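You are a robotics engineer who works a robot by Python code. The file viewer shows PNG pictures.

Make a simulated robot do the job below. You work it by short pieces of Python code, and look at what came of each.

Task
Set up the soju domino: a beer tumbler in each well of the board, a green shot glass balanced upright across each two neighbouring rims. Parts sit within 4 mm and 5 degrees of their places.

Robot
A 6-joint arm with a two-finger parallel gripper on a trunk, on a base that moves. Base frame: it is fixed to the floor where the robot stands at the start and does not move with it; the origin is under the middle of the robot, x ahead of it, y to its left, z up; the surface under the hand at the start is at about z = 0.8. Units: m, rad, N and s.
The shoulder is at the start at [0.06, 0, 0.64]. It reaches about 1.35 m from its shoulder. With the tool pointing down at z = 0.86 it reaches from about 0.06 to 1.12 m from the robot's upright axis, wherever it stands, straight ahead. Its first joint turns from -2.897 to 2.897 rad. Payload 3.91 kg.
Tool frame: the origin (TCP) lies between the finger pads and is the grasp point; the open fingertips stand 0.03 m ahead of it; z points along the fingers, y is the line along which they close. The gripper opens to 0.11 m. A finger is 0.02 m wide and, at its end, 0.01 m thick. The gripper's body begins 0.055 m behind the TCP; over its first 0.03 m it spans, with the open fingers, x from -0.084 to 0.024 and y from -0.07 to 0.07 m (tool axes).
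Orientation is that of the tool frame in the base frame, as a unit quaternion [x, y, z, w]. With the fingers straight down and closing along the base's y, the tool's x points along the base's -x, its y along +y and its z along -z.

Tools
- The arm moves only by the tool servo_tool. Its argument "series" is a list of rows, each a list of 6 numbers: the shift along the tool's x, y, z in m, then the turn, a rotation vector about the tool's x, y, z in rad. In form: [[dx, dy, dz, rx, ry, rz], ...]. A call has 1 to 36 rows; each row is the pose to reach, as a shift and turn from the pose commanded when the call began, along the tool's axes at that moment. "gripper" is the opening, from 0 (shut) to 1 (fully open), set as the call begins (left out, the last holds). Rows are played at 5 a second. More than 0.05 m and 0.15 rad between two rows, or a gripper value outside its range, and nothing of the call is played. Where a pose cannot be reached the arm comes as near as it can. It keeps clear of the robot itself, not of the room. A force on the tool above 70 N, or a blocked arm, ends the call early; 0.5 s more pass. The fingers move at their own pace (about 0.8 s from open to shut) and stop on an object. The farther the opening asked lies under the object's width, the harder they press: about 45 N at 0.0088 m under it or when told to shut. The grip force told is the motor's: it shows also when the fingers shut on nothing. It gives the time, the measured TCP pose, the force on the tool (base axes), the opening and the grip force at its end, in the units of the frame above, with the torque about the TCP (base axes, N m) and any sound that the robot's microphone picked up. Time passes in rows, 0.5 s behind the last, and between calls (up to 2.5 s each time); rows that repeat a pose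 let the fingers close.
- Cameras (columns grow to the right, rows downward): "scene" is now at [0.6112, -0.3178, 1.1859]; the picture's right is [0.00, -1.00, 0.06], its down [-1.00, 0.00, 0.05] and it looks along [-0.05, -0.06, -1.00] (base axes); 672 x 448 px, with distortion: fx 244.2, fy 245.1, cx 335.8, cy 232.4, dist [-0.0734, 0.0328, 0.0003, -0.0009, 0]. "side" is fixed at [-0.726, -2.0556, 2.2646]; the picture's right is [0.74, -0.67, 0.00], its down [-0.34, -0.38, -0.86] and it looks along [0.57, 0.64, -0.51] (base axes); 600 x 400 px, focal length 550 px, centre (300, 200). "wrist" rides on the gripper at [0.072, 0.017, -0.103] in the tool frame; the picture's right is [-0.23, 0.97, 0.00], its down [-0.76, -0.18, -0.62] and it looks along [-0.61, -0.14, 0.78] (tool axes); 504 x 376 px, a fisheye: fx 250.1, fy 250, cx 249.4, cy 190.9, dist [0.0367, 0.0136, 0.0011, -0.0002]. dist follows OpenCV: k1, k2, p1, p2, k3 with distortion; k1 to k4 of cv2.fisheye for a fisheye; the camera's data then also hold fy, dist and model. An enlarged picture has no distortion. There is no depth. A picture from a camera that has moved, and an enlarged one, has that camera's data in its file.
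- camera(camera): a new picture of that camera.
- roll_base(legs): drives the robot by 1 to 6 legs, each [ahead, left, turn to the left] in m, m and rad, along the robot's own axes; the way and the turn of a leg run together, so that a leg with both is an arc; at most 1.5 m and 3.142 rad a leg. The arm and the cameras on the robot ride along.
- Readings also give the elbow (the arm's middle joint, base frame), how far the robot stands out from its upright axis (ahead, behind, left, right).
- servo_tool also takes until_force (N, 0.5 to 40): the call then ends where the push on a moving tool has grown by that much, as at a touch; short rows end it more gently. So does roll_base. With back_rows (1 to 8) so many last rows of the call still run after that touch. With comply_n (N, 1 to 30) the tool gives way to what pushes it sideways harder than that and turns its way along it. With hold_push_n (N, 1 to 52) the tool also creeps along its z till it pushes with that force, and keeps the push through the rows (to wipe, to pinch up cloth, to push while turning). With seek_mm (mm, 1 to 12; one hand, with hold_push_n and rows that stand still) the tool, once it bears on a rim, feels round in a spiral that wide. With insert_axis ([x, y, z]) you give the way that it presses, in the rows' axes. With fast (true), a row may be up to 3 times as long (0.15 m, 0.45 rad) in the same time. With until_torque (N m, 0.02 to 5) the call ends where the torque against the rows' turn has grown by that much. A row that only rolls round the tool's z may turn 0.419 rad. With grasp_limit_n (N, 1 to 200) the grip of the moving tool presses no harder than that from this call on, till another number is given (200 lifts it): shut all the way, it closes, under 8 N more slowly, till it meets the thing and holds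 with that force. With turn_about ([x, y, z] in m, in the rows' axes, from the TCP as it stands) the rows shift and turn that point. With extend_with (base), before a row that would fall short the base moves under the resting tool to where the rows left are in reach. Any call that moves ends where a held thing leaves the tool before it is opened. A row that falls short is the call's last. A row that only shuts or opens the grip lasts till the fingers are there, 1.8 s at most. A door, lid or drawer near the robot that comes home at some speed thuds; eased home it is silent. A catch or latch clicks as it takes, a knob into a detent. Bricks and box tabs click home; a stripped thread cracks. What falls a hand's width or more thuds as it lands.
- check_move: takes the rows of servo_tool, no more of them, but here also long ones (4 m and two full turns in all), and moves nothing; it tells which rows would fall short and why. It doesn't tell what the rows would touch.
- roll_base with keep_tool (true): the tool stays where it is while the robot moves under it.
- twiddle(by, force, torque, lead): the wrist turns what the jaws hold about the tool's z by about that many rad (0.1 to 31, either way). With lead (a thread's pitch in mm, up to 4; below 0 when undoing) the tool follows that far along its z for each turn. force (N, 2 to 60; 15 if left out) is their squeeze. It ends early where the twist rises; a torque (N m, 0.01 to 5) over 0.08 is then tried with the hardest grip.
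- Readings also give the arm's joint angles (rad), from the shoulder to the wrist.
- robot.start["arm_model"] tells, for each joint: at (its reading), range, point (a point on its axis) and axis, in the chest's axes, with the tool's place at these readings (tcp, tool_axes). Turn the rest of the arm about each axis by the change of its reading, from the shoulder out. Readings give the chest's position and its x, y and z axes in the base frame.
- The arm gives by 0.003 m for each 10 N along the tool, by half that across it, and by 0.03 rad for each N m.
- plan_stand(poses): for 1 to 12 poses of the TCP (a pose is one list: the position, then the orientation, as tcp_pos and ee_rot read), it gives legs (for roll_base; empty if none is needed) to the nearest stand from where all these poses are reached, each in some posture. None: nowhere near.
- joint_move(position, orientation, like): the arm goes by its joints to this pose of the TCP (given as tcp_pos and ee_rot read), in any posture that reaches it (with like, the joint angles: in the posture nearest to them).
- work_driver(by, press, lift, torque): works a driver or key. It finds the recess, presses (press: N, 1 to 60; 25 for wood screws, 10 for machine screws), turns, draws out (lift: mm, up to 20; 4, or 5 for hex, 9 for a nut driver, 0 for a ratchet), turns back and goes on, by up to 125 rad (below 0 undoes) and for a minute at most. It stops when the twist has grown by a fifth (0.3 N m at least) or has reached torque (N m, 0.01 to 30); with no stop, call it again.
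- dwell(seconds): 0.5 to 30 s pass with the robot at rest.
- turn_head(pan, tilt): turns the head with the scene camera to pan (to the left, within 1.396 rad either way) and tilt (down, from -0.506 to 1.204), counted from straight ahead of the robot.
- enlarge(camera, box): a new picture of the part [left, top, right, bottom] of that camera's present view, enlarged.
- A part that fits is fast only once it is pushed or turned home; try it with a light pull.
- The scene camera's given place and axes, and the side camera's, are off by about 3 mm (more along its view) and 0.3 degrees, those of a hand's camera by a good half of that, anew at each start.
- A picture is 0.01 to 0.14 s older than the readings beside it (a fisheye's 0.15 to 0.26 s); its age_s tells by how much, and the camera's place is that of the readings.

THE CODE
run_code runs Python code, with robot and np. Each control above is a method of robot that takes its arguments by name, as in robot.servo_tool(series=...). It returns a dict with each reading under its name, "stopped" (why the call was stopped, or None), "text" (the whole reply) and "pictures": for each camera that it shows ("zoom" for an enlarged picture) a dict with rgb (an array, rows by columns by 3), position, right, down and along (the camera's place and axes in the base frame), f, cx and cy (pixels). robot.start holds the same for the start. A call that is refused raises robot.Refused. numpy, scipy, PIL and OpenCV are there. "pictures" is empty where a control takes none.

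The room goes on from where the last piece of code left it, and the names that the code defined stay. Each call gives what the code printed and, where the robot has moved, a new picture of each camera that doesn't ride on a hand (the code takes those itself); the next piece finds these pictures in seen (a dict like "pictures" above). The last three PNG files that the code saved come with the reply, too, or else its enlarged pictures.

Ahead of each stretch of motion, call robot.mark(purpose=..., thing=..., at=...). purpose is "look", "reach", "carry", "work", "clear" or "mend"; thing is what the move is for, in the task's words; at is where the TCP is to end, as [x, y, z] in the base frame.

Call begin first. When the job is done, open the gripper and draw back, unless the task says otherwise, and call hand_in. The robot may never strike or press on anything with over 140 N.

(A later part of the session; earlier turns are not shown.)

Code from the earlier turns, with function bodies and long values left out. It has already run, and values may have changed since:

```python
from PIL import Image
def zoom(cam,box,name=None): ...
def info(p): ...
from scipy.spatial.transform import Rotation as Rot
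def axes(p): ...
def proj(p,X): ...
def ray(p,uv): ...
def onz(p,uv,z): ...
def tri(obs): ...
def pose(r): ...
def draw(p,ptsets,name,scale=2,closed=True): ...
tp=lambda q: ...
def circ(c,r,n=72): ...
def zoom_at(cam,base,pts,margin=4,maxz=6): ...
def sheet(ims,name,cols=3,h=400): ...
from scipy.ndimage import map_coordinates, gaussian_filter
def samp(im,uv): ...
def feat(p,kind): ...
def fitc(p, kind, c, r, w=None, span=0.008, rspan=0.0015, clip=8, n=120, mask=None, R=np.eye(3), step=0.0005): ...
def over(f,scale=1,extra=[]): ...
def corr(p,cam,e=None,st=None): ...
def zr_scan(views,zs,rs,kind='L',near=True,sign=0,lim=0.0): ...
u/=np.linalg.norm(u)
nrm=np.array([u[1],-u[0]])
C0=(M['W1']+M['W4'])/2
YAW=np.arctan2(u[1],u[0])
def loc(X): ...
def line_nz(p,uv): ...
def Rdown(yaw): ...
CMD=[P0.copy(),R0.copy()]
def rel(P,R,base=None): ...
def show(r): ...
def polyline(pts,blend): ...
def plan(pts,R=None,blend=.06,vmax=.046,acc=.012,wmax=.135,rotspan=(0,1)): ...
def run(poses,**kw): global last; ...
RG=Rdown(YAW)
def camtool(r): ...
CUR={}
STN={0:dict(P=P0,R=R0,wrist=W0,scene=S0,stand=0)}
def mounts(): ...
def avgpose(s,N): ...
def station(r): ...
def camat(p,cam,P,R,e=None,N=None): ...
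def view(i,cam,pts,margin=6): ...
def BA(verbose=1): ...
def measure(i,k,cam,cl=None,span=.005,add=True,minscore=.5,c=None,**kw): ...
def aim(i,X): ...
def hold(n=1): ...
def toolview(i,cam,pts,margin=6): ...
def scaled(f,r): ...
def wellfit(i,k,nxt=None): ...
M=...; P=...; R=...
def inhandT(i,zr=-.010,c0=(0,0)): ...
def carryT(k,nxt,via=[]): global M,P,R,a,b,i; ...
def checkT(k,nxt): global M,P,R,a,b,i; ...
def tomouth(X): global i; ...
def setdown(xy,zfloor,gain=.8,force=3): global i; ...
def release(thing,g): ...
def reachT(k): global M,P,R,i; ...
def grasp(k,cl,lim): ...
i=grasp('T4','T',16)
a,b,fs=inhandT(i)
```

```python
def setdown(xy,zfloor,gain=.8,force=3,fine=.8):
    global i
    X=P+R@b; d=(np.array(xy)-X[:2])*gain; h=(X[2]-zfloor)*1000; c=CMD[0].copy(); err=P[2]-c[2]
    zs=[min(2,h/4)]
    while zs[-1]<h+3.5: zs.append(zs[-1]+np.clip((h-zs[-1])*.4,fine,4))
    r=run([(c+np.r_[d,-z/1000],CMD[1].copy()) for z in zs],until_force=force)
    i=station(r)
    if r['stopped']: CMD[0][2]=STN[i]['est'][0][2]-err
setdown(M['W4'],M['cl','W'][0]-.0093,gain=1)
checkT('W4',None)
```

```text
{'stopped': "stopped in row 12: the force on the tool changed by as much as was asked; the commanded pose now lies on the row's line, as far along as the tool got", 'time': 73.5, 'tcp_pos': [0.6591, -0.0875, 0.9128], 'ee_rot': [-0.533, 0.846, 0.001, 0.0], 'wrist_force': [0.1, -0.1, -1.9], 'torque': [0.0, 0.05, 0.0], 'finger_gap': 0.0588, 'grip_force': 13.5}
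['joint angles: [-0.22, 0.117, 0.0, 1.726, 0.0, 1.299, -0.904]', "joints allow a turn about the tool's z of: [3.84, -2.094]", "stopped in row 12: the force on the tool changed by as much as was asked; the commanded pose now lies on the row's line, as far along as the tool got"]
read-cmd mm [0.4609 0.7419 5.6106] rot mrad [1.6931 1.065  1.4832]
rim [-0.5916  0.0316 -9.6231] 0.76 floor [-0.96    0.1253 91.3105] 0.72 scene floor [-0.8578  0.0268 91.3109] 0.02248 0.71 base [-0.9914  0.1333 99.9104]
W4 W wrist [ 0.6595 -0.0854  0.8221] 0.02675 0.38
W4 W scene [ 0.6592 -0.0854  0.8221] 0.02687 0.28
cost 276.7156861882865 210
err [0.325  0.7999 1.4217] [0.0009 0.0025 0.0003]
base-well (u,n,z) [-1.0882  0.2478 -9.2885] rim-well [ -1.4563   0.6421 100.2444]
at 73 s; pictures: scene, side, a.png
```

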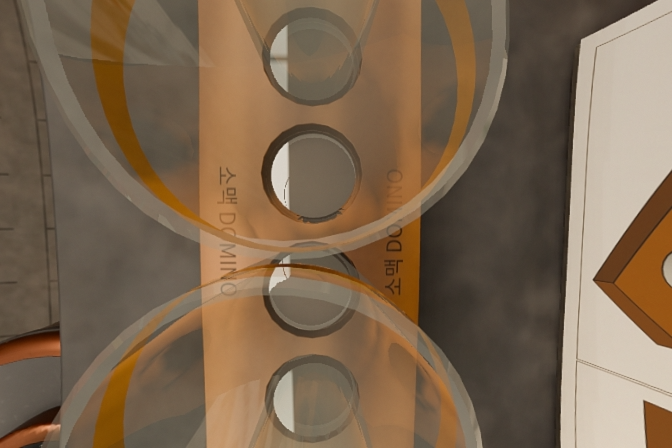

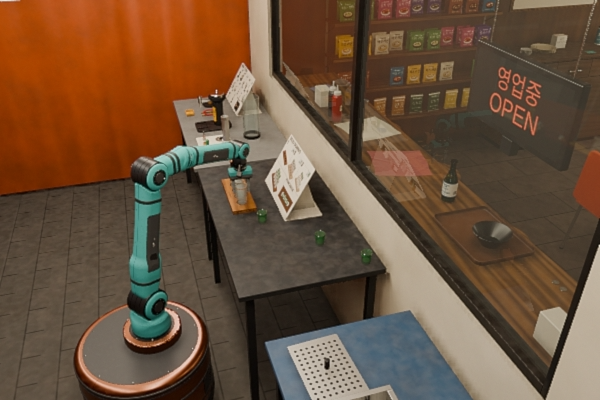

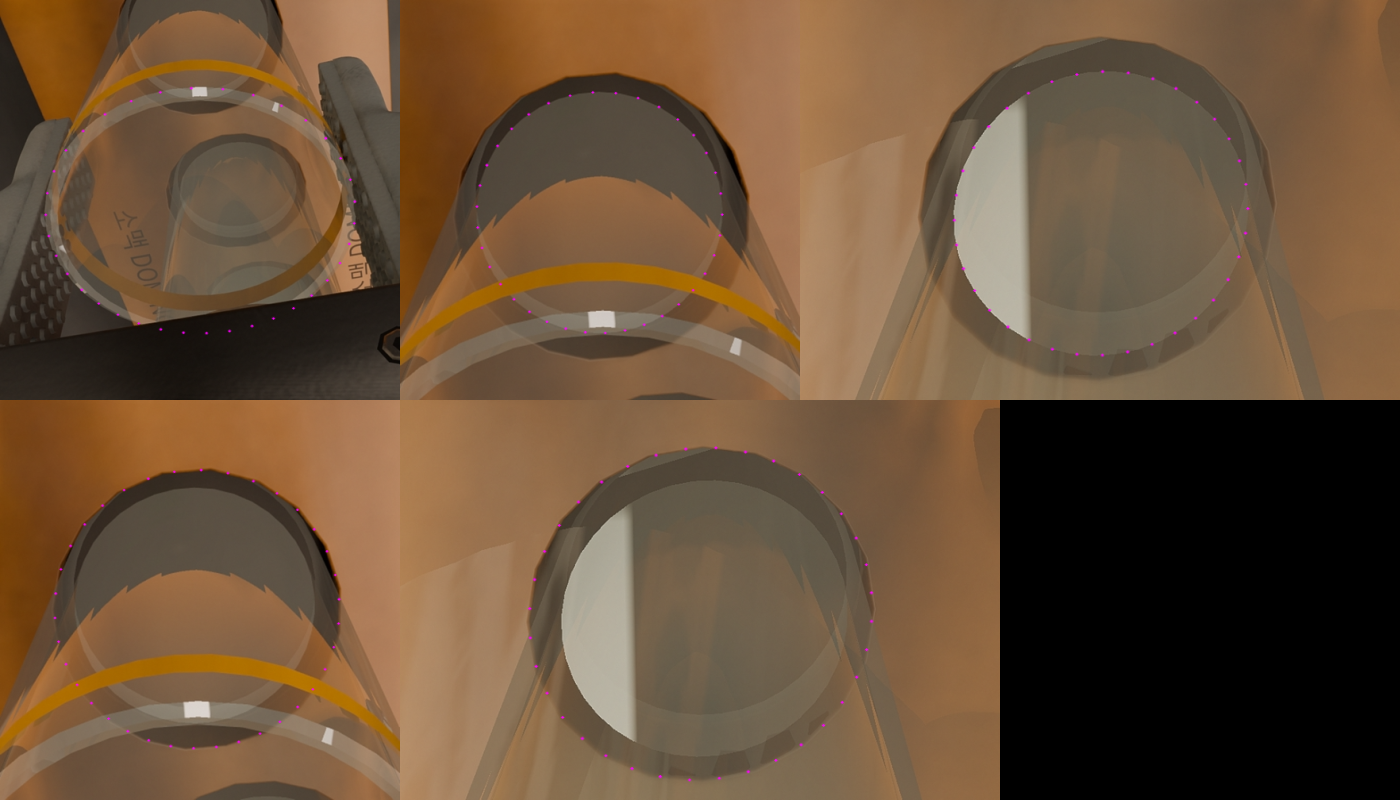

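```python
release('beer tumbler',.82)
RG1=Rdown(YAW-np.radians(25))
zG=M['cl','G'][0]
robot.mark(purpose='reach',thing='green shot glass',at=[*map(float,M['G1']),float(zG-.01)])
r=run(plan([np.r_[CMD[0][:2],.985],np.r_[M['G1'],.985],np.r_[M['G1'],zG+.043]],RG1,blend=.045,rotspan=(.15,.8)))
i=station(r)
Image.fromarray(CUR['wrist']['rgb']).resize((756,564),Image.LANCZOS).save('w.png')
def lookG(k):
    global M,P,R
    f=measure(i,k,'wrist')
    M=BA(0)
    P,R=STN[i]['est']; print('err',(P-CMD[0])*1000,'in tool',R.T@(np.r_[M[k],M['cl','G'][0]]-P)*1000,Rot.from_matrix(R@CMD[1].T).as_rotvec())
    pts=np.r_[circ(np.r_[M[k],M['cl','G'][0]],M['cl','G'][1],24),circ(np.r_[M[k],.7987],.0197,24)]
    vs=[view(i,c,pts) for c in('wrist','scene')]
    sheet([over(f)]+[draw(v,[pts],None,1) for v in vs],'a.png',h=450)
    return vs
vs=lookG('G1')
print('base',zr_scan([(v,M['G1']) for v in vs],np.arange(.794,.804,.0002),np.arange(.018,.022,.0001),'Gc',sign=1))
print('floor',zr_scan([(v,M['G1']) for v in vs],np.arange(.805,.818,.0002),np.arange(.014,.019,.0001),'G',sign=1,lim=-2))
```

```text
{'stopped': None, 'time': 74.0, 'tcp_pos': [0.6587, -0.0874, 0.9126], 'ee_rot': [-0.533, 0.846, 0.0, -0.001], 'wrist_force': [1.1, 0.5, -0.4], 'torque': [-0.02, 0.0, 0.0], 'finger_gap': 0.0898, 'grip_force': 0.1}
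['mean force: [-0.04, 0.42, -0.44]', 'joint angles: [-0.22, 0.117, 0.0, 1.726, 0.0, 1.299, -0.902]', "joints allow a turn about the tool's z of: [3.84, -2.094]"]
read-cmd mm [0.0609 0.8419 1.2431] rot mrad [-1.065   1.6931  1.4832]
{'stopped': None, 'time': 77.5, 'tcp_pos': [0.6443, -0.2675, 0.8978], 'ee_rot': [-0.337, 0.942, 0.002, 0.001], 'wrist_force': [0.2, 0.3, 0.0], 'torque': [-0.01, -0.01, -0.03], 'finger_gap': 0.0898, 'grip_force': 0.1}
['joint angles: [0.061, 0.072, 0.0, 1.808, 0.002, 1.257, -0.747]', "joints allow a turn about the tool's z of: [3.665, -2.269]"]
read-cmd mm [0.1258 1.6207 1.1361] rot mrad [ 4.4377 -0.5367  0.5318]
G1 G wrist [ 0.6453 -0.2677  0.8537] 0.02404 0.59
cost 284.0418065355619 213
err [-1.1609 -0.0281  0.1449] in tool [-1.0978 -1.0748 43.1181] [ 0.0029 -0.0007 -0.001 ]
base (np.float64(0.7995999999999994), np.float64(0.019799999999999988), np.float64(0.891971828205278))
floor (np.float64(0.8103999999999995), np.float64(0.016499999999999987), np.float64(0.819765311348841))
at 77 s; pictures: scene, side, w.png, a.png
```

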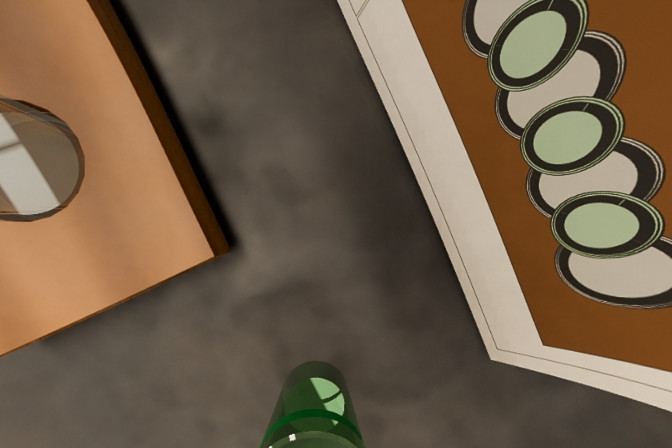

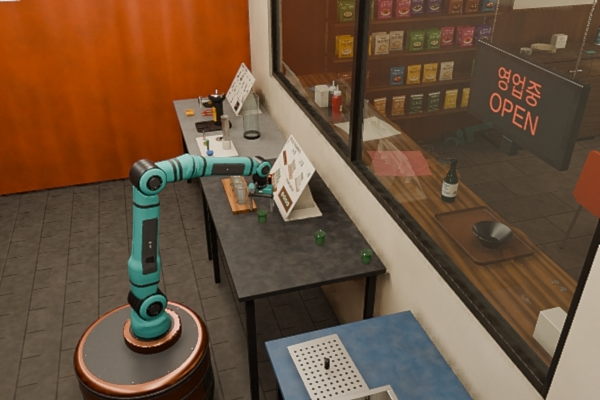

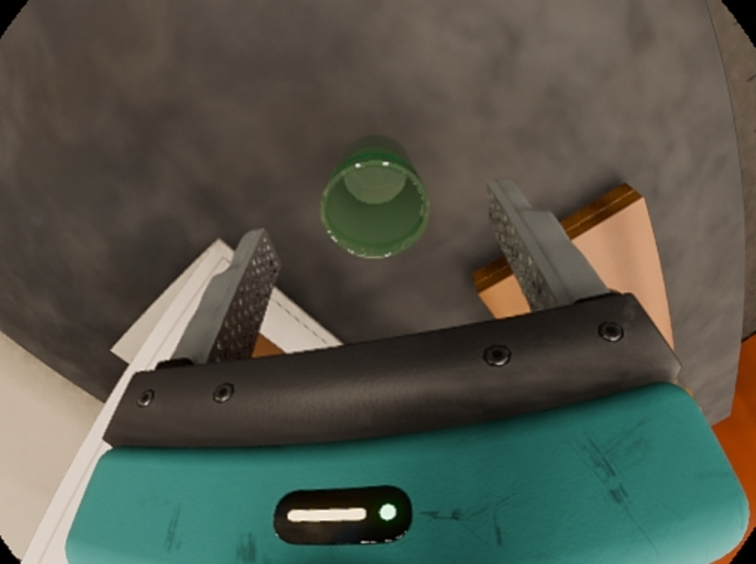

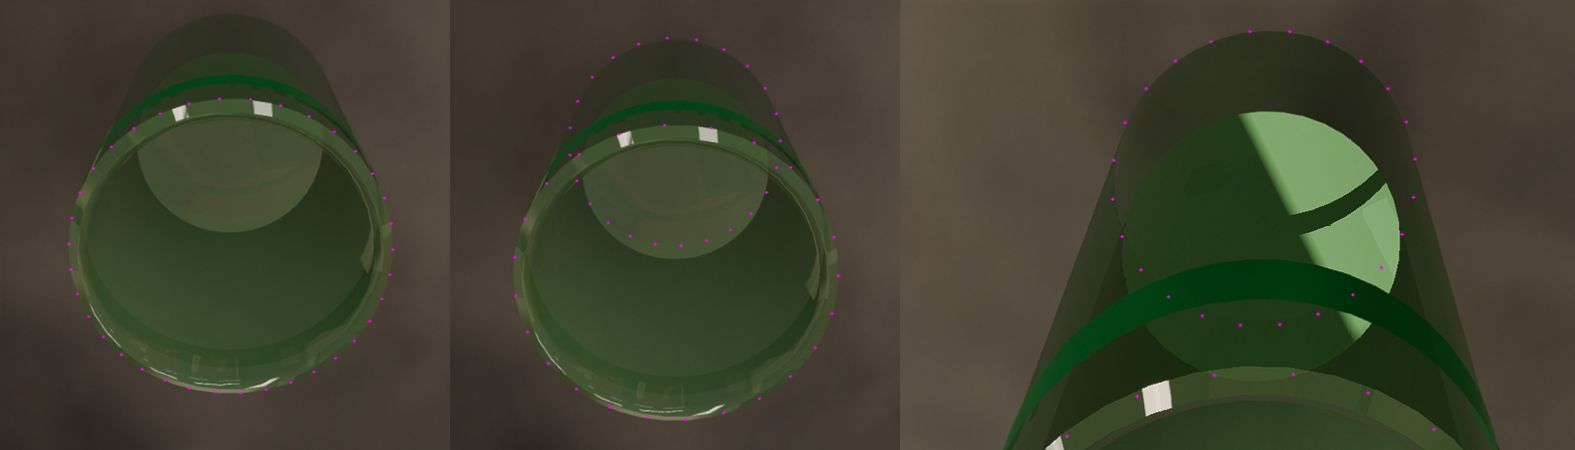

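```python
def graspG(k,Rg):
    tgt=np.r_[M[k],M['cl','G'][0]-.010]+(CMD[0]-STN[max(STN)]['est'][0])*.8
    r=run(plan([tgt],Rg,acc=.009),gripper=.68)
    assert r['stopped'] is None
    r=run(hold(),gripper=0,grasp_limit_n=14)
    return station(r)
def inhandG(i,zr=-.010,c0=(0,0),rG=.0234):
    h=.0433; H=.0547
    pv=toolview(i,'wrist',np.r_[circ((*c0,zr),.027),circ((*c0,zr+H),.023)])
    a=np.array([*c0,zr]); b2=np.array([*c0,zr+h]); Q=np.eye(3)
    for it in range(2):
        f1=fitc(pv,'G',a,rG,w=.002,span=.004,rspan=.001,clip=5,R=Q,mask=lambda U:U[:,0]>-.3)
        f2=fitc(pv,'G',b2,.0165,span=.004 if it==0 else .001,rspan=.0006,clip=5,R=Q)
        b2=scaled(f2,.0165); o=pv['position']; a=o+(f1['c']-o)*(b2[2]-h-o[2])/(f1['c'][2]-o[2])
        ax=(b2-a)/np.linalg.norm(b2-a); Q=Rot.from_rotvec(np.cross([0,0,1],ax)).as_matrix()
    base=a+ax*H
    f3=fitc(pv,'Gc',base,.0198,span=.002,rspan=0,R=Q,mask=lambda U:U[:,0]*.97+U[:,1]*.23>.2)
    print('rim',a*1000,scaled(f1,rG)*1000,round(f1['score'],2),'floor',b2*1000,round(f2['score'],2),'base',base*1000,f3['c']*1000,round(f3['score'],2))
    return a,base,[f1,f2,f3]
i=graspG('G1',RG1)
a,b,fs=inhandG(i); P,R=STN[i]['est']; print((P-CMD[0])*1000,'expected',R.T@(np.r_[M['G1'],M['cl','G'][0]]-P)*1000)
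sheet([over(f) for f in fs],'a.png',h=504)
```

```text
{'stopped': None, 'time': 78.8, 'tcp_pos': [0.6455, -0.2681, 0.845], 'ee_rot': [-0.336, 0.942, 0.0, 0.0], 'wrist_force': [0.0, 0.0, -0.2], 'torque': [-0.02, -0.05, 0.03], 'finger_gap': 0.0746, 'grip_force': 0.0}
['joint angles: [0.059, 0.101, 0.0, 1.874, -0.002, 1.166, -0.744]', "joints allow a turn about the tool's z of: [3.665, -2.269]"]
read-cmd mm [-0.004   1.0381  1.4243] rot mrad [-0.     0.    -1.351]
{'stopped': None, 'time': 81.2, 'tcp_pos': [0.6457, -0.2684, 0.845], 'ee_rot': [-0.336, 0.942, 0.0, 0.001], 'wrist_force': [-0.2, -0.7, 0.8], 'torque': [0.04, 0.0, 0.01], 'finger_gap': 0.0472, 'grip_force': 13.1}
['mean force: [0.07, 0.2, 0.26]', 'joint angles: [0.059, 0.099, 0.0, 1.874, -0.002, 1.162, -0.744]', "joints allow a turn about the tool's z of: [3.665, -2.269]"]
read-cmd mm [0.196  0.7381 1.4243] rot mrad [ 0.6731 -1.8831 -1.351 ]
rim [ 1.9513 -0.096  -9.6089] [  3.0398   0.1449 -11.0484] 0.76 floor [ 1.7107 -0.1312 33.6911] 0.75 base [ 1.6474 -0.1405 45.0902] [ 1.3304 -0.1409 45.0885] 0.48
[0.4673 1.0191 1.1487] expected [ 1.732   0.0677 -8.9688]
at 81 s; pictures: scene, side, a.png
```

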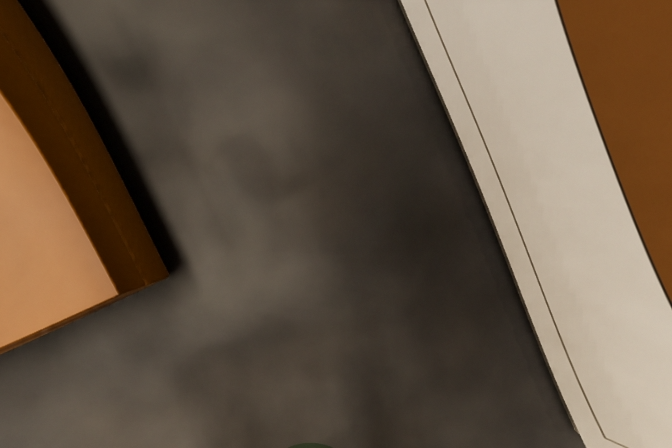

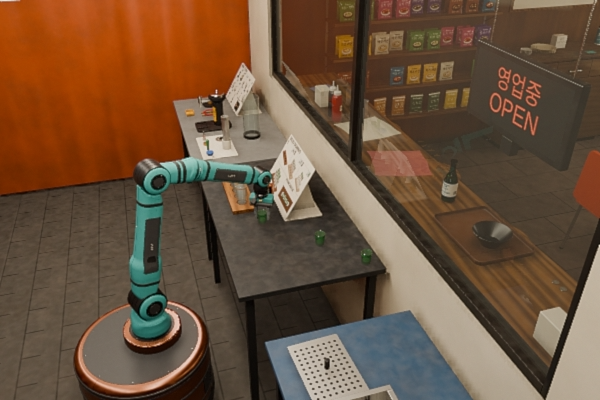

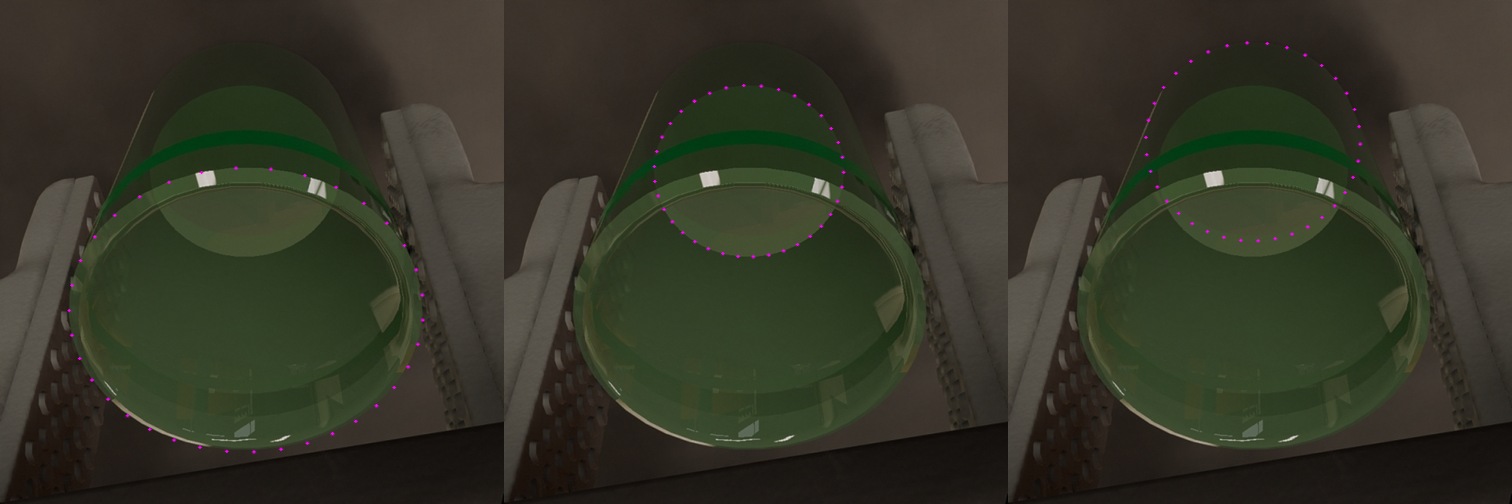

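```python
L=lambda v:np.array([v[:2]@u,v[:2]@nrm,v[2]])*1000
def zP(): return M['cl','W'][0]+.1003
def tryf(fn):
    try: return fn()
    except Exception as e: print('skip',str(e)[:60])
RIM={}
def rimfit(j,cam,mask=None):
    c=np.r_[M['W%d'%j],zP()]; rT=M['cl','T'][1]
    f=fitc(view(i,cam,circ(c,rT+.004)),'T',c,rT,w=.0022,span=.005,rspan=.001,mask=mask)
    print('rim',j,cam,'from well (u,n,z)',L(f['c']-c),'scaled',L(scaled(f,rT)-c),round(f['score'],2)); RIM[j,cam,i]=f
    return f
def checkG(j):
    global a,b,P,R,M
    a,b,fs=inhandG(i,a[2],b[:2]); fs=fs[1:]
    for k,cam in ((j+1,'wrist'),(j,'scene')): fs.append(tryf(lambda:measure(i,'W%d'%k,cam,minscore=.25)))
    M=BA(0); P,R=STN[i]['est']
    fs.append(tryf(lambda:rimfit(j+1,'wrist',lambda U:U[:,:2]@u<.5)))
    fs.append(tryf(lambda:rimfit(j,'scene',lambda U:U[:,:2]@u>-.5)))
    sheet([over(f) for f in fs if f],'a.png',h=400,cols=3)
    w=np.r_[(M['W%d'%j]+M['W%d'%(j+1)])/2,zP()]
    print('err',(P-CMD[0])*1000,'base-place (u,n,z)',L(P+R@b-w),'rim-place',L(P+R@a-w))
def carryG(j,pre,rotspan=(0,1)):
    global i
    S=(M['W%d'%j]+M['W%d'%(j+1)])/2
    tg=np.r_[S-(RG@b)[:2],zP()+.010+b[2]]-[0,.001,.0005]
    robot.mark(purpose='carry',thing='green shot glass',at=[float(tg[0]),float(tg[1]),float(zP()+b[2])])
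    r=run(plan(pre+[np.r_[tg[:2],1.005],tg],RG,blend=[.06]+[.12]*(len(pre)-1)+[.04],vmax=.044,rotspan=rotspan))
    i=station(r)
    Image.fromarray(CUR['wrist']['rgb']).resize((756,564),Image.LANCZOS).save('w.png')
    checkG(j)
carryG(1,[np.r_[CMD[0][:2],1.005]],rotspan=(.2,.8))
```

```text
{'stopped': None, 'time': 85.5, 'tcp_pos': [0.7279, 0.0588, 0.9774], 'ee_rot': [-0.533, 0.846, -0.001, 0.001], 'wrist_force': [-0.4, 0.1, -0.4], 'torque': [-0.03, -0.04, -0.01], 'finger_gap': 0.0472, 'grip_force': 12.7}
['joint angles: [-0.387, 0.29, 0.0, 1.381, -0.005, 1.466, -0.735]', "joints allow a turn about the tool's z of: [3.665, -2.269]"]
read-cmd mm [-0.3794  1.5517  0.3277] rot mrad [-0.6282 -2.7581  1.4832]
rim [-2.2209 -1.185  -3.8441] [  2.8169  -0.0609 -10.5271] 0.64 floor [-2.1592 -0.3906 39.4559] 0.34 base [-2.1429 -0.1816 50.8467] [-0.4462 -0.5591 50.8512] 0.28
W2 W wrist [0.7137 0.0277 0.8222] 0.02685 0.36
W1 W scene [0.7413 0.0852 0.8222] 0.02685 0.49
cost 289.69595240487155 219
rim 2 wrist from well (u,n,z) [-1.1951  1.1225  0.    ] scaled [-1.4619  0.9994  1.146 ] 0.78
rim 1 scene from well (u,n,z) [-1.4225 -0.2931  0.    ] scaled [-0.657  -0.241   1.0091] 0.71
err [0.295  1.6001 1.4687] base-place (u,n,z) [4.4788 0.204  5.2249] rim-place [ 4.5896  1.0355 59.9185]
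at 86 s; pictures: scene, side, w.png, a.png
```

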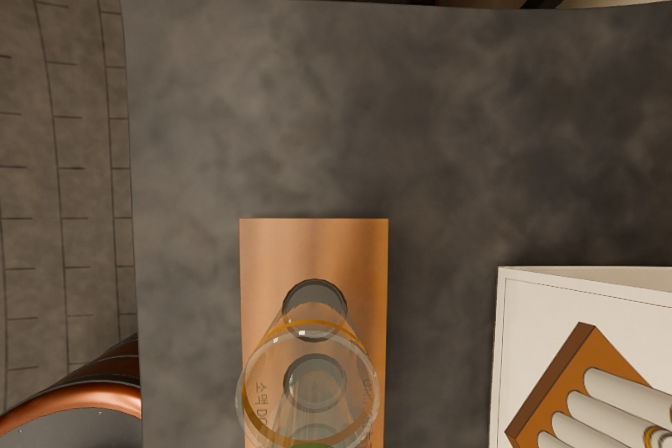

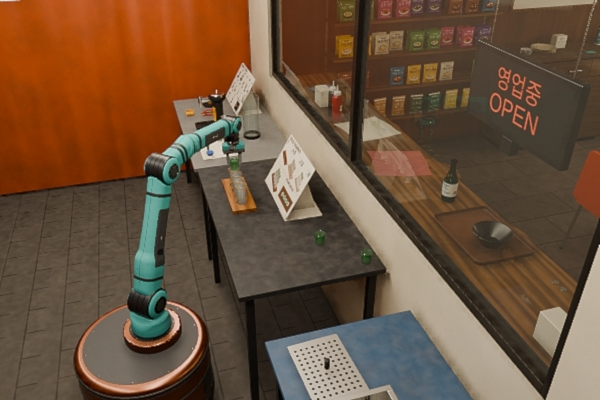

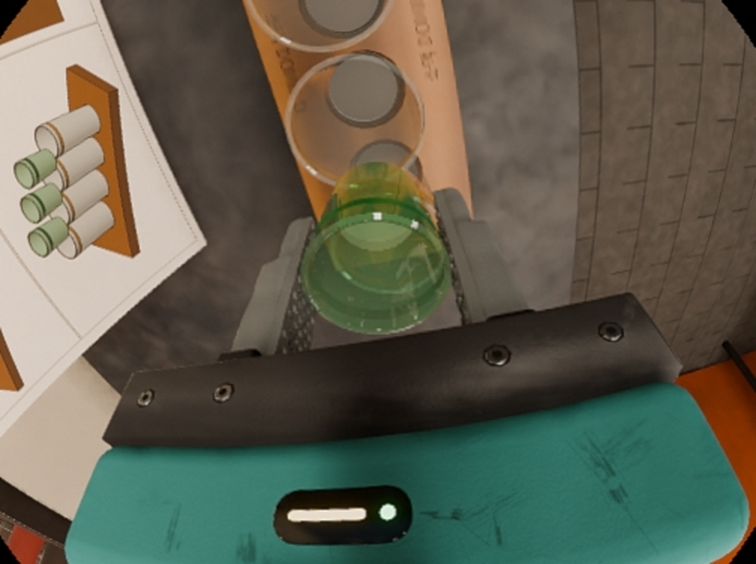

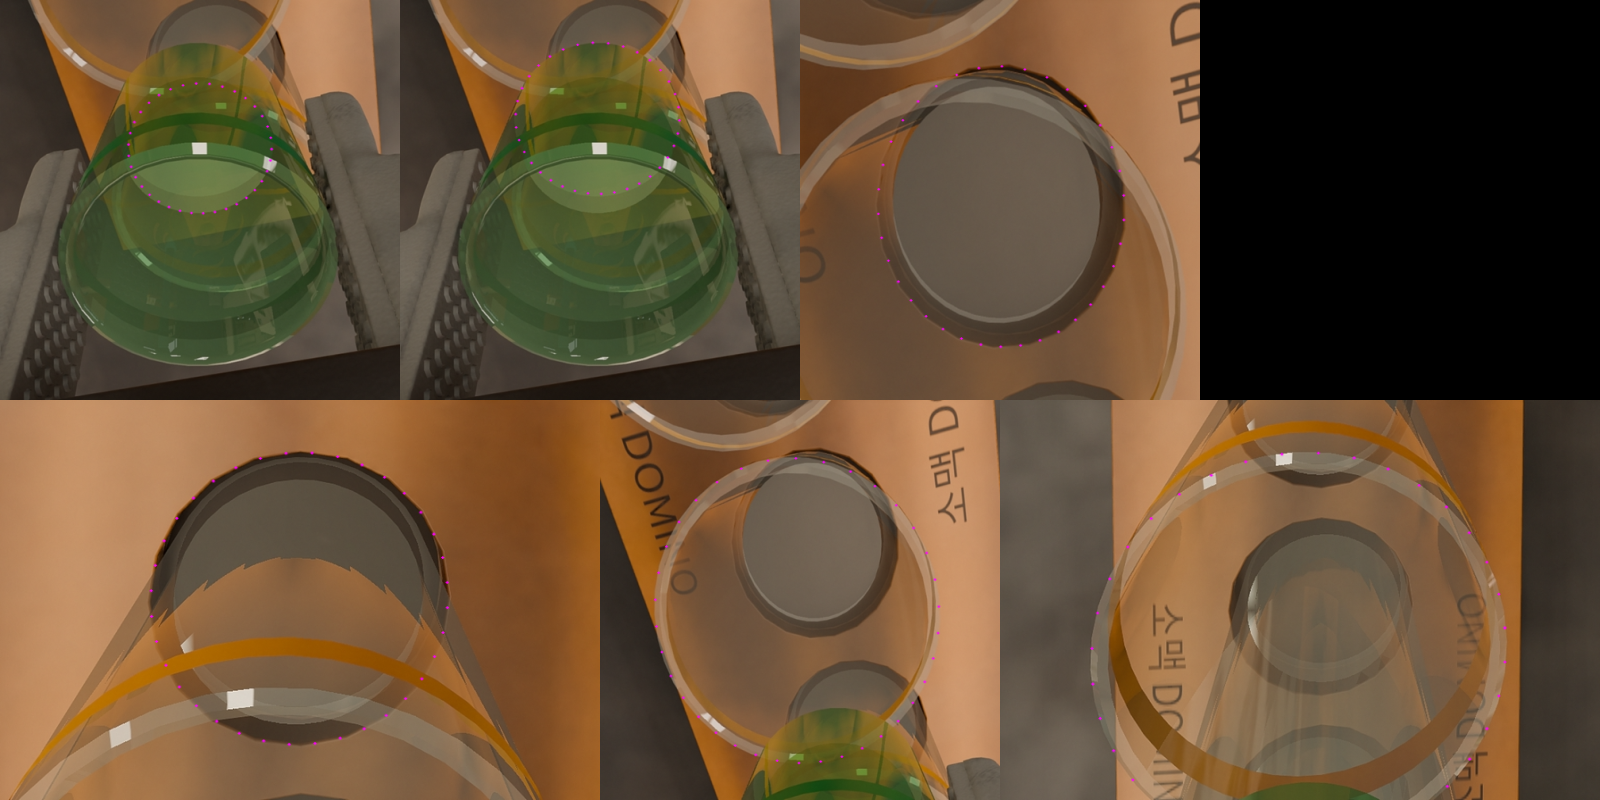

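```python
def heldG(i,a0,b0):
    h=.0433; H=.0547
    pv=toolview(i,'wrist',np.r_[circ(a0,.027),circ(b0,.023)])
    ax=(b0-a0)/np.linalg.norm(b0-a0); Q=Rot.from_rotvec(np.cross([0,0,1],ax)).as_matrix()
    f1=fitc(pv,'G',a0,.0237,w=.002,span=.003,rspan=0,clip=5,R=Q,mask=lambda U:U[:,0]>-.3)
    f2=fitc(pv,'G',a0+ax*h,.0165,span=.003,rspan=0,clip=8,R=Q,mask=lambda U:U[:,0]*.97+U[:,1]*.23<-.45)
    f3=fitc(pv,'W',b0,.0198,span=.003,rspan=0,R=Q,clip=15,mask=lambda U:U[:,0]*.97+U[:,1]*.23>.2)
    print('rim',f1['c']*1000,round(f1['score'],2),'floor',f2['c']*1000,round(f2['score'],2),'base',f3['c']*1000,round(f3['score'],2))
    return f1['c'],f3['c'],[f1,f2,f3]
a,b,fs=heldG(i,np.array([1.95,-.1,-9.5])/1000,np.array([1.6,-.14,45.2])/1000)
sheet([over(f) for f in fs],'a.png',h=504)
S1=np.r_[(RIM[2,'wrist',i]['c'][:2]+RIM[1,'scene',i]['c'][:2])/2,zP()]
print(L(P+R@b-S1),L(P+R@a-S1))
```

```text
rim [ 1.7508 -0.1282 -9.5013] 0.5 floor [ 1.5585 -0.165  33.7983] 0.8 base [ 1.714  -1.7952 45.1995] 0.12
[ 1.9346  1.3865 10.8794] [ 1.9297 -0.4523 65.5747]
at 86 s; pictures: a.png
```

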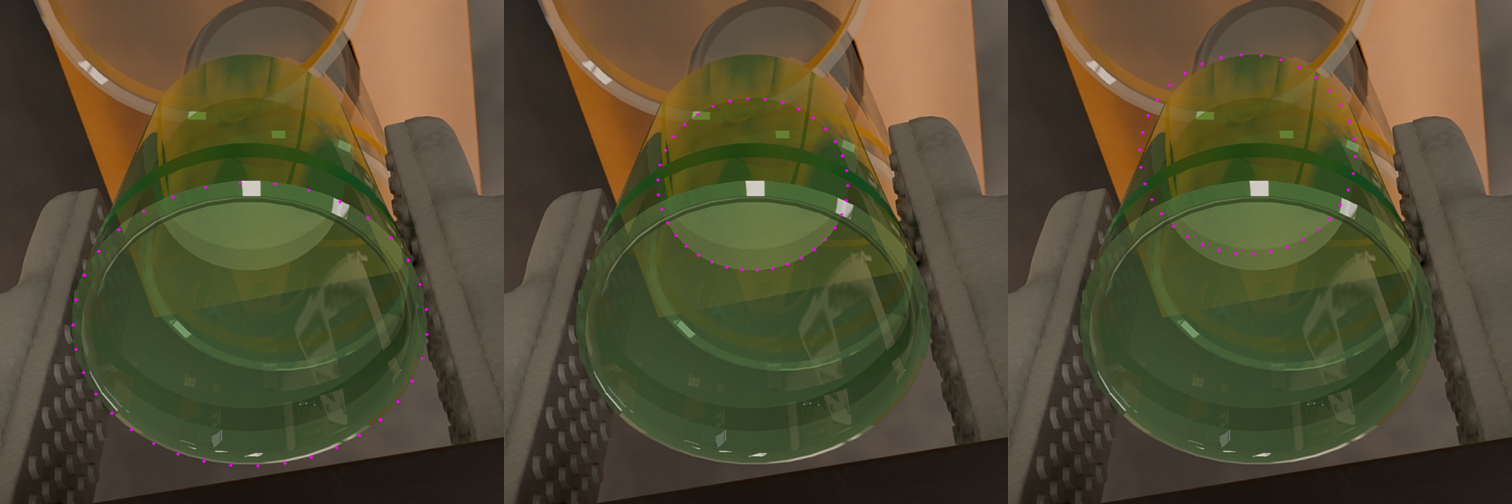

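```python
_feat=feat
def feat(p,kind):
    if kind=='B': return gaussian_filter(-p['rgb'][...,2].astype(float),.8)
    return _feat(p,kind)
def heldG(i,a0,b0):
    h=.0433; H=.0547
    pv=toolview(i,'wrist',np.r_[circ(a0,.027),circ(b0,.023)])
    ax=(b0-a0)/np.linalg.norm(b0-a0); Q=Rot.from_rotvec(np.cross([0,0,1],ax)).as_matrix()
    f1=fitc(pv,'G',a0,.0237,w=.002,span=.003,rspan=0,clip=5,R=Q,mask=lambda U:U[:,0]>-.3)
    f2=fitc(pv,'G',a0+ax*h,.0165,span=.003,rspan=0,clip=8,R=Q,mask=lambda U:U[:,0]*.97+U[:,1]*.23<-.45)
    f3=fitc(pv,'B',b0,.0198,span=.003,rspan=0,R=Q,clip=15,mask=lambda U:U[:,0]*.97+U[:,1]*.23>.2)
    print('rim',f1['c']*1000,round(f1['score'],2),'floor',f2['c']*1000,round(f2['score'],2),'base',f3['c']*1000,round(f3['score'],2))
    return f1['c'],f1['c']+(f2['c']-f1['c'])*H/h,[f1,f2,f3]
def checkG(j):
    global a,b,P,R,M
    a,b,fs=heldG(i,a,b); fs=fs[1:]
    for k,cam in ((j+1,'wrist'),(j,'scene')): fs.append(tryf(lambda:measure(i,'W%d'%k,cam,minscore=.25)))
    M=BA(0); P,R=STN[i]['est']
    fs.append(tryf(lambda:rimfit(j+1,'wrist',lambda U:U[:,:2]@u<.5)))
    fs.append(tryf(lambda:rimfit(j,'scene',lambda U:U[:,:2]@u>-.5)))
    sheet([over(f) for f in fs if f],'a.png',h=400,cols=3)
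    w=np.r_[(M['W%d'%j]+M['W%d'%(j+1)])/2,zP()]
    print('err',(P-CMD[0])*1000,'base-place (u,n,z)',L(P+R@b-w),'rim-place',L(P+R@a-w))
a,b,fs=heldG(i,np.array([1.95,-.1,-9.5])/1000,np.array([1.6,-.14,45.2])/1000)
setdown((M['W1']+M['W2'])/2-.0005*u+.0002*nrm,zP(),gain=.9,force=2.5,fine=.7)
checkG(1)
pz=zoom('side',[200,125,290,215],'b.png')
```

```text
rim [ 1.7524 -0.1272 -9.5013] 0.51 floor [ 1.5574 -0.166  33.7983] 0.82 base [ 1.338  -0.1789 45.1983] 0.39
{'stopped': "stopped in row 7: the force on the tool changed by as much as was asked; the commanded pose now lies on the row's line, as far along as the tool got", 'time': 87.4, 'tcp_pos': [0.727, 0.0575, 0.9689], 'ee_rot': [-0.533, 0.846, -0.002, 0.0], 'wrist_force': [0.3, -1.1, -1.1], 'torque': [0.02, -0.03, 0.0], 'finger_gap': 0.0472, 'grip_force': 12.3}
['joint angles: [-0.387, 0.288, 0.0, 1.398, -0.005, 1.45, -0.737]', "joints allow a turn about the tool's z of: [3.665, -2.269]", "stopped in row 7: the force on the tool changed by as much as was asked; the commanded pose now lies on the row's line, as far along as the tool got"]
read-cmd mm [-0.7743  1.3402  6.4529] rot mrad [-3.3862 -2.1299  1.4832]
rim [ 1.7673 -0.1777 -9.5013] 0.54 floor [ 1.5151 -0.17   33.7981] 0.83 base [ 1.2823 -0.1775 45.1972] 0.42
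W2 W wrist [0.7139 0.0287 0.8222] 0.02683 0.36
W1 W scene [0.741  0.0852 0.8222] 0.0268 0.46
cost 293.21819722546326 225
rim 2 wrist from well (u,n,z) [-1.0454  0.8971  0.    ] scaled [-0.9277  0.9484 -0.4513] 0.75
rim 1 scene from well (u,n,z) [-0.8556 -0.3378  0.    ] scaled [-1.1735 -0.3594 -0.3868] 0.76
err [-0.1579  1.0955  0.966 ] base-place (u,n,z) [-1.0921  0.0496  0.7726] rim-place [-1.2823 -0.1152 55.4721]
at 87 s; pictures: scene, side, a.png, b.png
```

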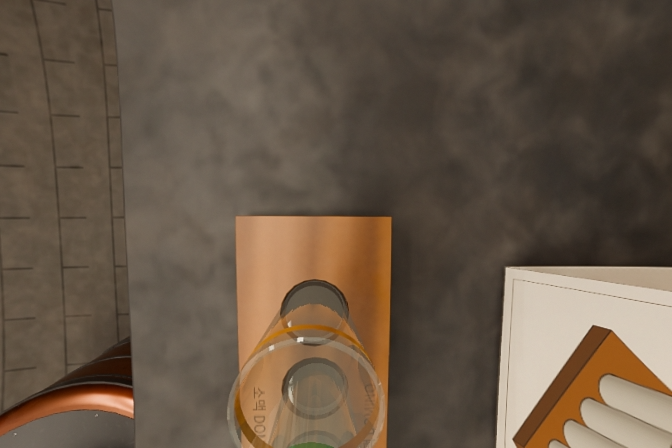

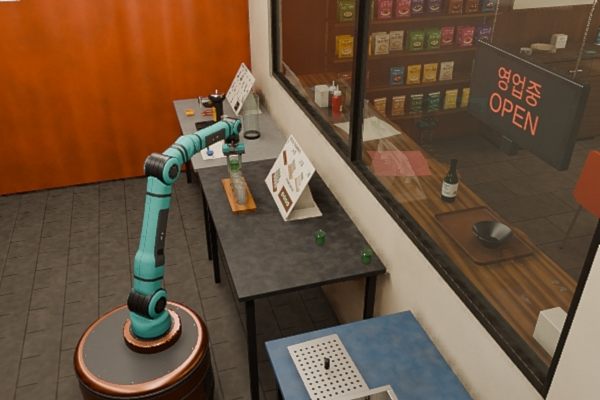

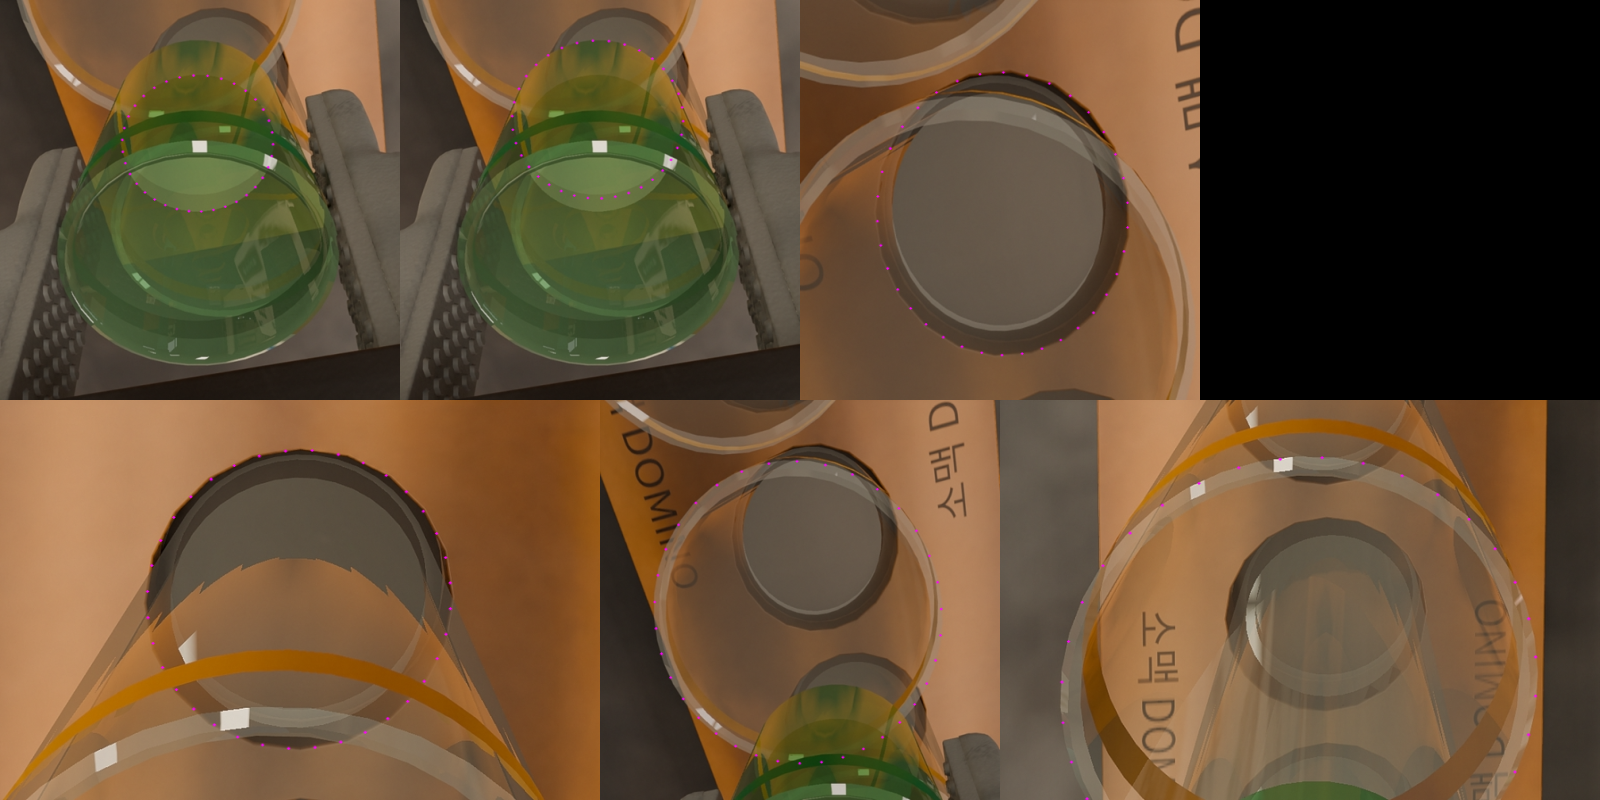

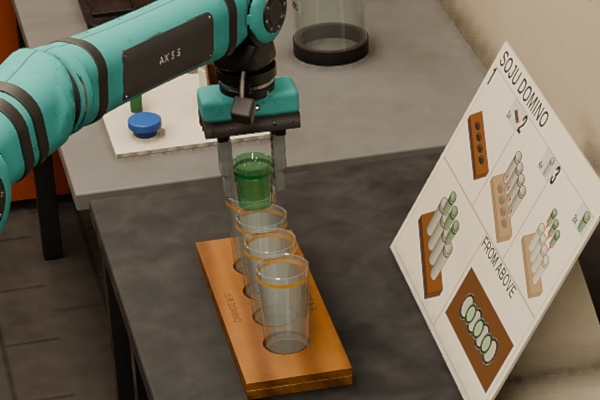

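```python
def un(uu,nn,z): return np.r_[C0+uu*u+nn*nrm,z]
release('green shot glass',.68)
i=station(last); a2,b2,fs=heldG(i,a,b)
assert np.linalg.norm(a2-a)<.002
zG=M['cl','G'][0]
robot.mark(purpose='reach',thing='green shot glass',at=[*map(float,M['G2']),float(zG-.01)])
r=run(plan([np.r_[CMD[0][:2],1.045],un(-.40,.10,1.01),np.r_[M['G2'],.95],np.r_[M['G2'],zG+.043]],RG,blend=[.05,.12,.05]))
i=station(r)
vs=lookG('G2')
pz=zoom('side',[195,140,285,220],'b.png')
```

```text
{'stopped': None, 'time': 88.6, 'tcp_pos': [0.7268, 0.0572, 0.9686], 'ee_rot': [-0.533, 0.846, -0.002, 0.0], 'wrist_force': [0.5, -0.2, -0.6], 'torque': [0.0, -0.04, 0.0], 'finger_gap': 0.0753, 'grip_force': 0.0}
['mean force: [-0.12, -0.2, 0.21]', 'joint angles: [-0.387, 0.288, 0.0, 1.398, -0.005, 1.452, -0.737]', "joints allow a turn about the tool's z of: [3.665, -2.269]"]
read-cmd mm [-0.9743  1.0402  1.0932] rot mrad [-3.3862 -2.1299  1.4832]
rim [ 2.2658 -0.7385 -9.4983] 0.65 floor [ 1.3771 -0.4711 33.7973] 0.82 base [ 1.3789 -0.4583 45.1975] 0.4
{'stopped': None, 'time': 93.8, 'tcp_pos': [0.7271, -0.5877, 0.899], 'ee_rot': [-0.533, 0.846, 0.0, 0.0], 'wrist_force': [-0.2, 0.1, -0.7], 'torque': [-0.02, -0.01, 0.02], 'finger_gap': 0.0753, 'grip_force': 0.0}
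['joint angles: [0.466, 0.347, 0.0, 1.442, -0.002, 1.346, -1.588]', "joints allow a turn about the tool's z of: [4.538, -1.396]"]
read-cmd mm [ 0.8272 -0.3383  2.2759] rot mrad [ 0.     -0.      1.4832]
G2 G wrist [ 0.7271 -0.5861  0.8537] 0.02408 0.55
cost 298.40915279380755 228
err [ 0.7485 -1.4694  1.6272] in tool [-1.3484  1.466  44.4079] [-0.0021 -0.0006  0.0008]
at 94 s; pictures: scene, side, a.png, b.png
```

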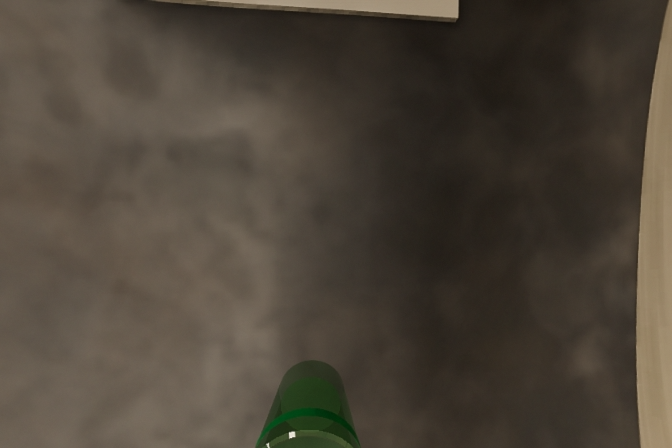

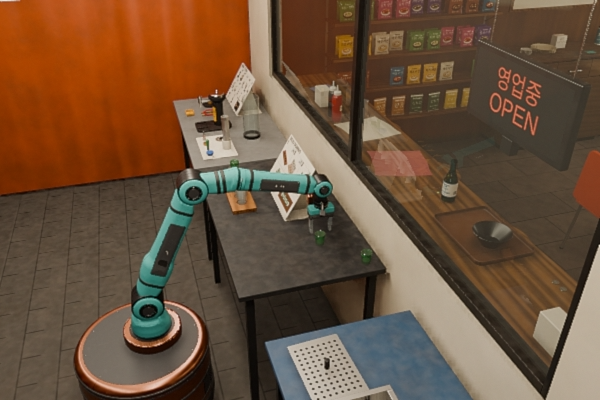

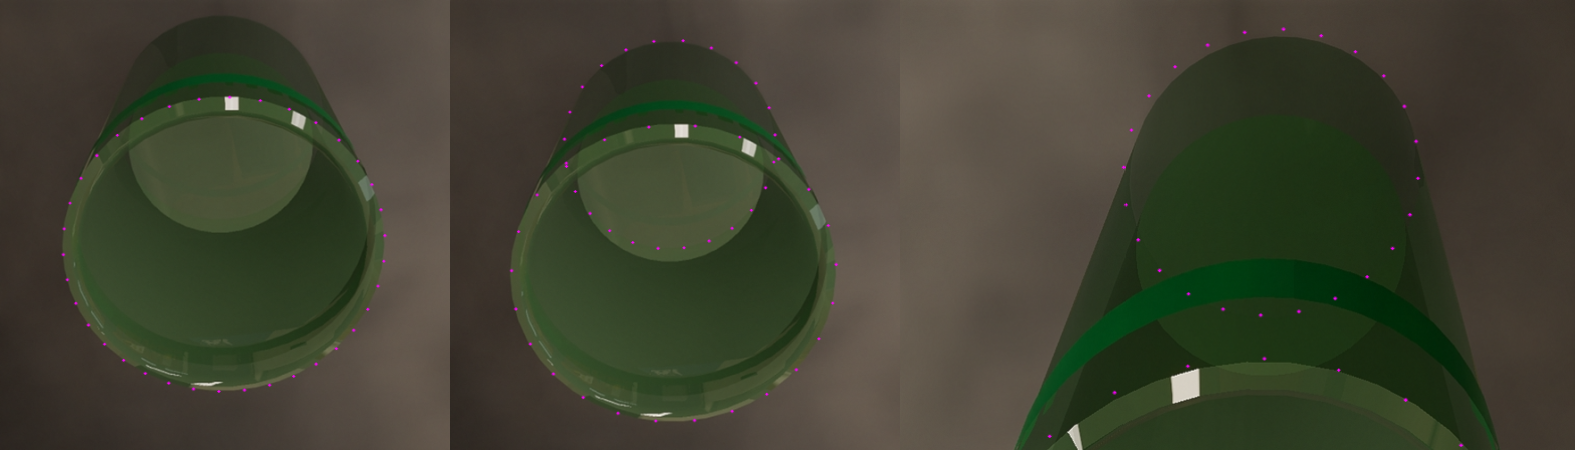

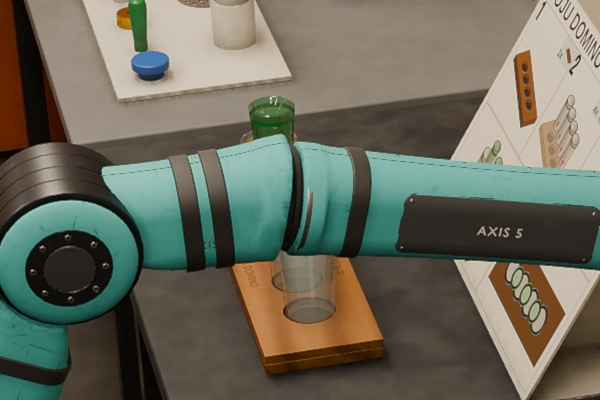

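```python
WALLV=camat(CUR['wrist'],'wrist',*STN[i]['est'])
lines=[np.array([un(uu,nn,z) for uu in np.arange(-1.0,-.3,.03)]) for nn,z in((.4915,.7987),(.5465,.996))]
draw(WALLV,lines,'c.png',2)
i=graspG('G2',RG)
a,b,fs=inhandG(i); P,R=STN[i]['est']; ex=R.T@(np.r_[M['G2'],M['cl','G'][0]]-P); print((P-CMD[0])*1000,'expected',ex*1000)
assert .045<last['finger_gap']<.049 and abs(a[2]-ex[2])<.002 and np.abs(b[:2]).max()<.004
carryG(2,[np.r_[CMD[0][:2],.94],un(-.40,.10,1.0)])
```

```text
{'stopped': None, 'time': 95.1, 'tcp_pos': [0.725, -0.5833, 0.8454], 'ee_rot': [-0.533, 0.846, 0.0, 0.0], 'wrist_force': [0.3, -0.6, 0.3], 'torque': [0.0, 0.01, 0.01], 'finger_gap': 0.0753, 'grip_force': 0.0}
['joint angles: [0.463, 0.358, 0.0, 1.525, -0.002, 1.251, -1.585]', "joints allow a turn about the tool's z of: [4.538, -1.396]"]
read-cmd mm [-0.7083  2.6001  2.7626] rot mrad [ 0.     -0.      1.4832]
{'stopped': None, 'time': 97.3, 'tcp_pos': [0.7251, -0.5834, 0.8459], 'ee_rot': [-0.533, 0.846, 0.001, -0.001], 'wrist_force': [-0.2, -0.2, 1.1], 'torque': [0.0, 0.02, 0.01], 'finger_gap': 0.0465, 'grip_force': 12.9}
['mean force: [-0.09, 0.2, 0.29]', 'joint angles: [0.464, 0.36, 0.0, 1.522, 0.002, 1.258, -1.587]', "joints allow a turn about the tool's z of: [4.538, -1.396]"]
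read-cmd mm [-0.6083  2.5001  3.2626] rot mrad [0.6282 2.7581 1.4832]
rim [ 4.609   0.2029 -9.1207] [ 3.6669 -0.0096 -7.8177] 0.72 floor [ 3.4875 -0.1197 34.1793] 0.56 base [ 3.1927 -0.2044 45.5594] [ 3.0037 -0.2684 45.554 ] 0.67
[-0.5254  1.9164  3.3204] expected [ 2.2975 -2.333  -7.9878]
{'stopped': None, 'time': 102.5, 'tcp_pos': [0.7019, 0.0023, 0.9799], 'ee_rot': [-0.533, 0.846, 0.0, 0.0], 'wrist_force': [-0.5, 0.2, -0.7], 'torque': [-0.01, 0.01, 0.0], 'finger_gap': 0.0467, 'grip_force': 12.7}
['joint angles: [-0.328, 0.213, 0.0, 1.48, -0.002, 1.445, -0.796]', "joints allow a turn about the tool's z of: [3.665, -2.094]"]
read-cmd mm [0.3433 0.4661 2.2051] rot mrad [ 0.     -0.      1.4832]
rim [ 3.7772 -0.2152 -9.1454] 0.52 floor [ 3.7228 -0.1342 34.1695] 0.82 base [ 3.0543 -0.3239 45.5549] 0.35
W3 W wrist [ 0.6861 -0.0299  0.8223] 0.02683 0.37
W2 W scene [0.7135 0.0282 0.8223] 0.02687 0.11
cost 304.4732150809307 231
rim 3 wrist from well (u,n,z) [-0.2726 -0.697   0.    ] scaled [-0.3881 -0.7416  0.5   ] 0.75
rim 2 scene from well (u,n,z) [-0.1288  0.5778  0.    ] scaled [-0.0002  0.5862  0.1731] 0.23
err [0.6825 0.7924 2.631 ] base-place (u,n,z) [-0.2547  0.6464 12.0703] rim-place [-0.3428  0.7287 66.7891]
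at 102 s; pictures: scene, side, c.png, w.png, a.png
```

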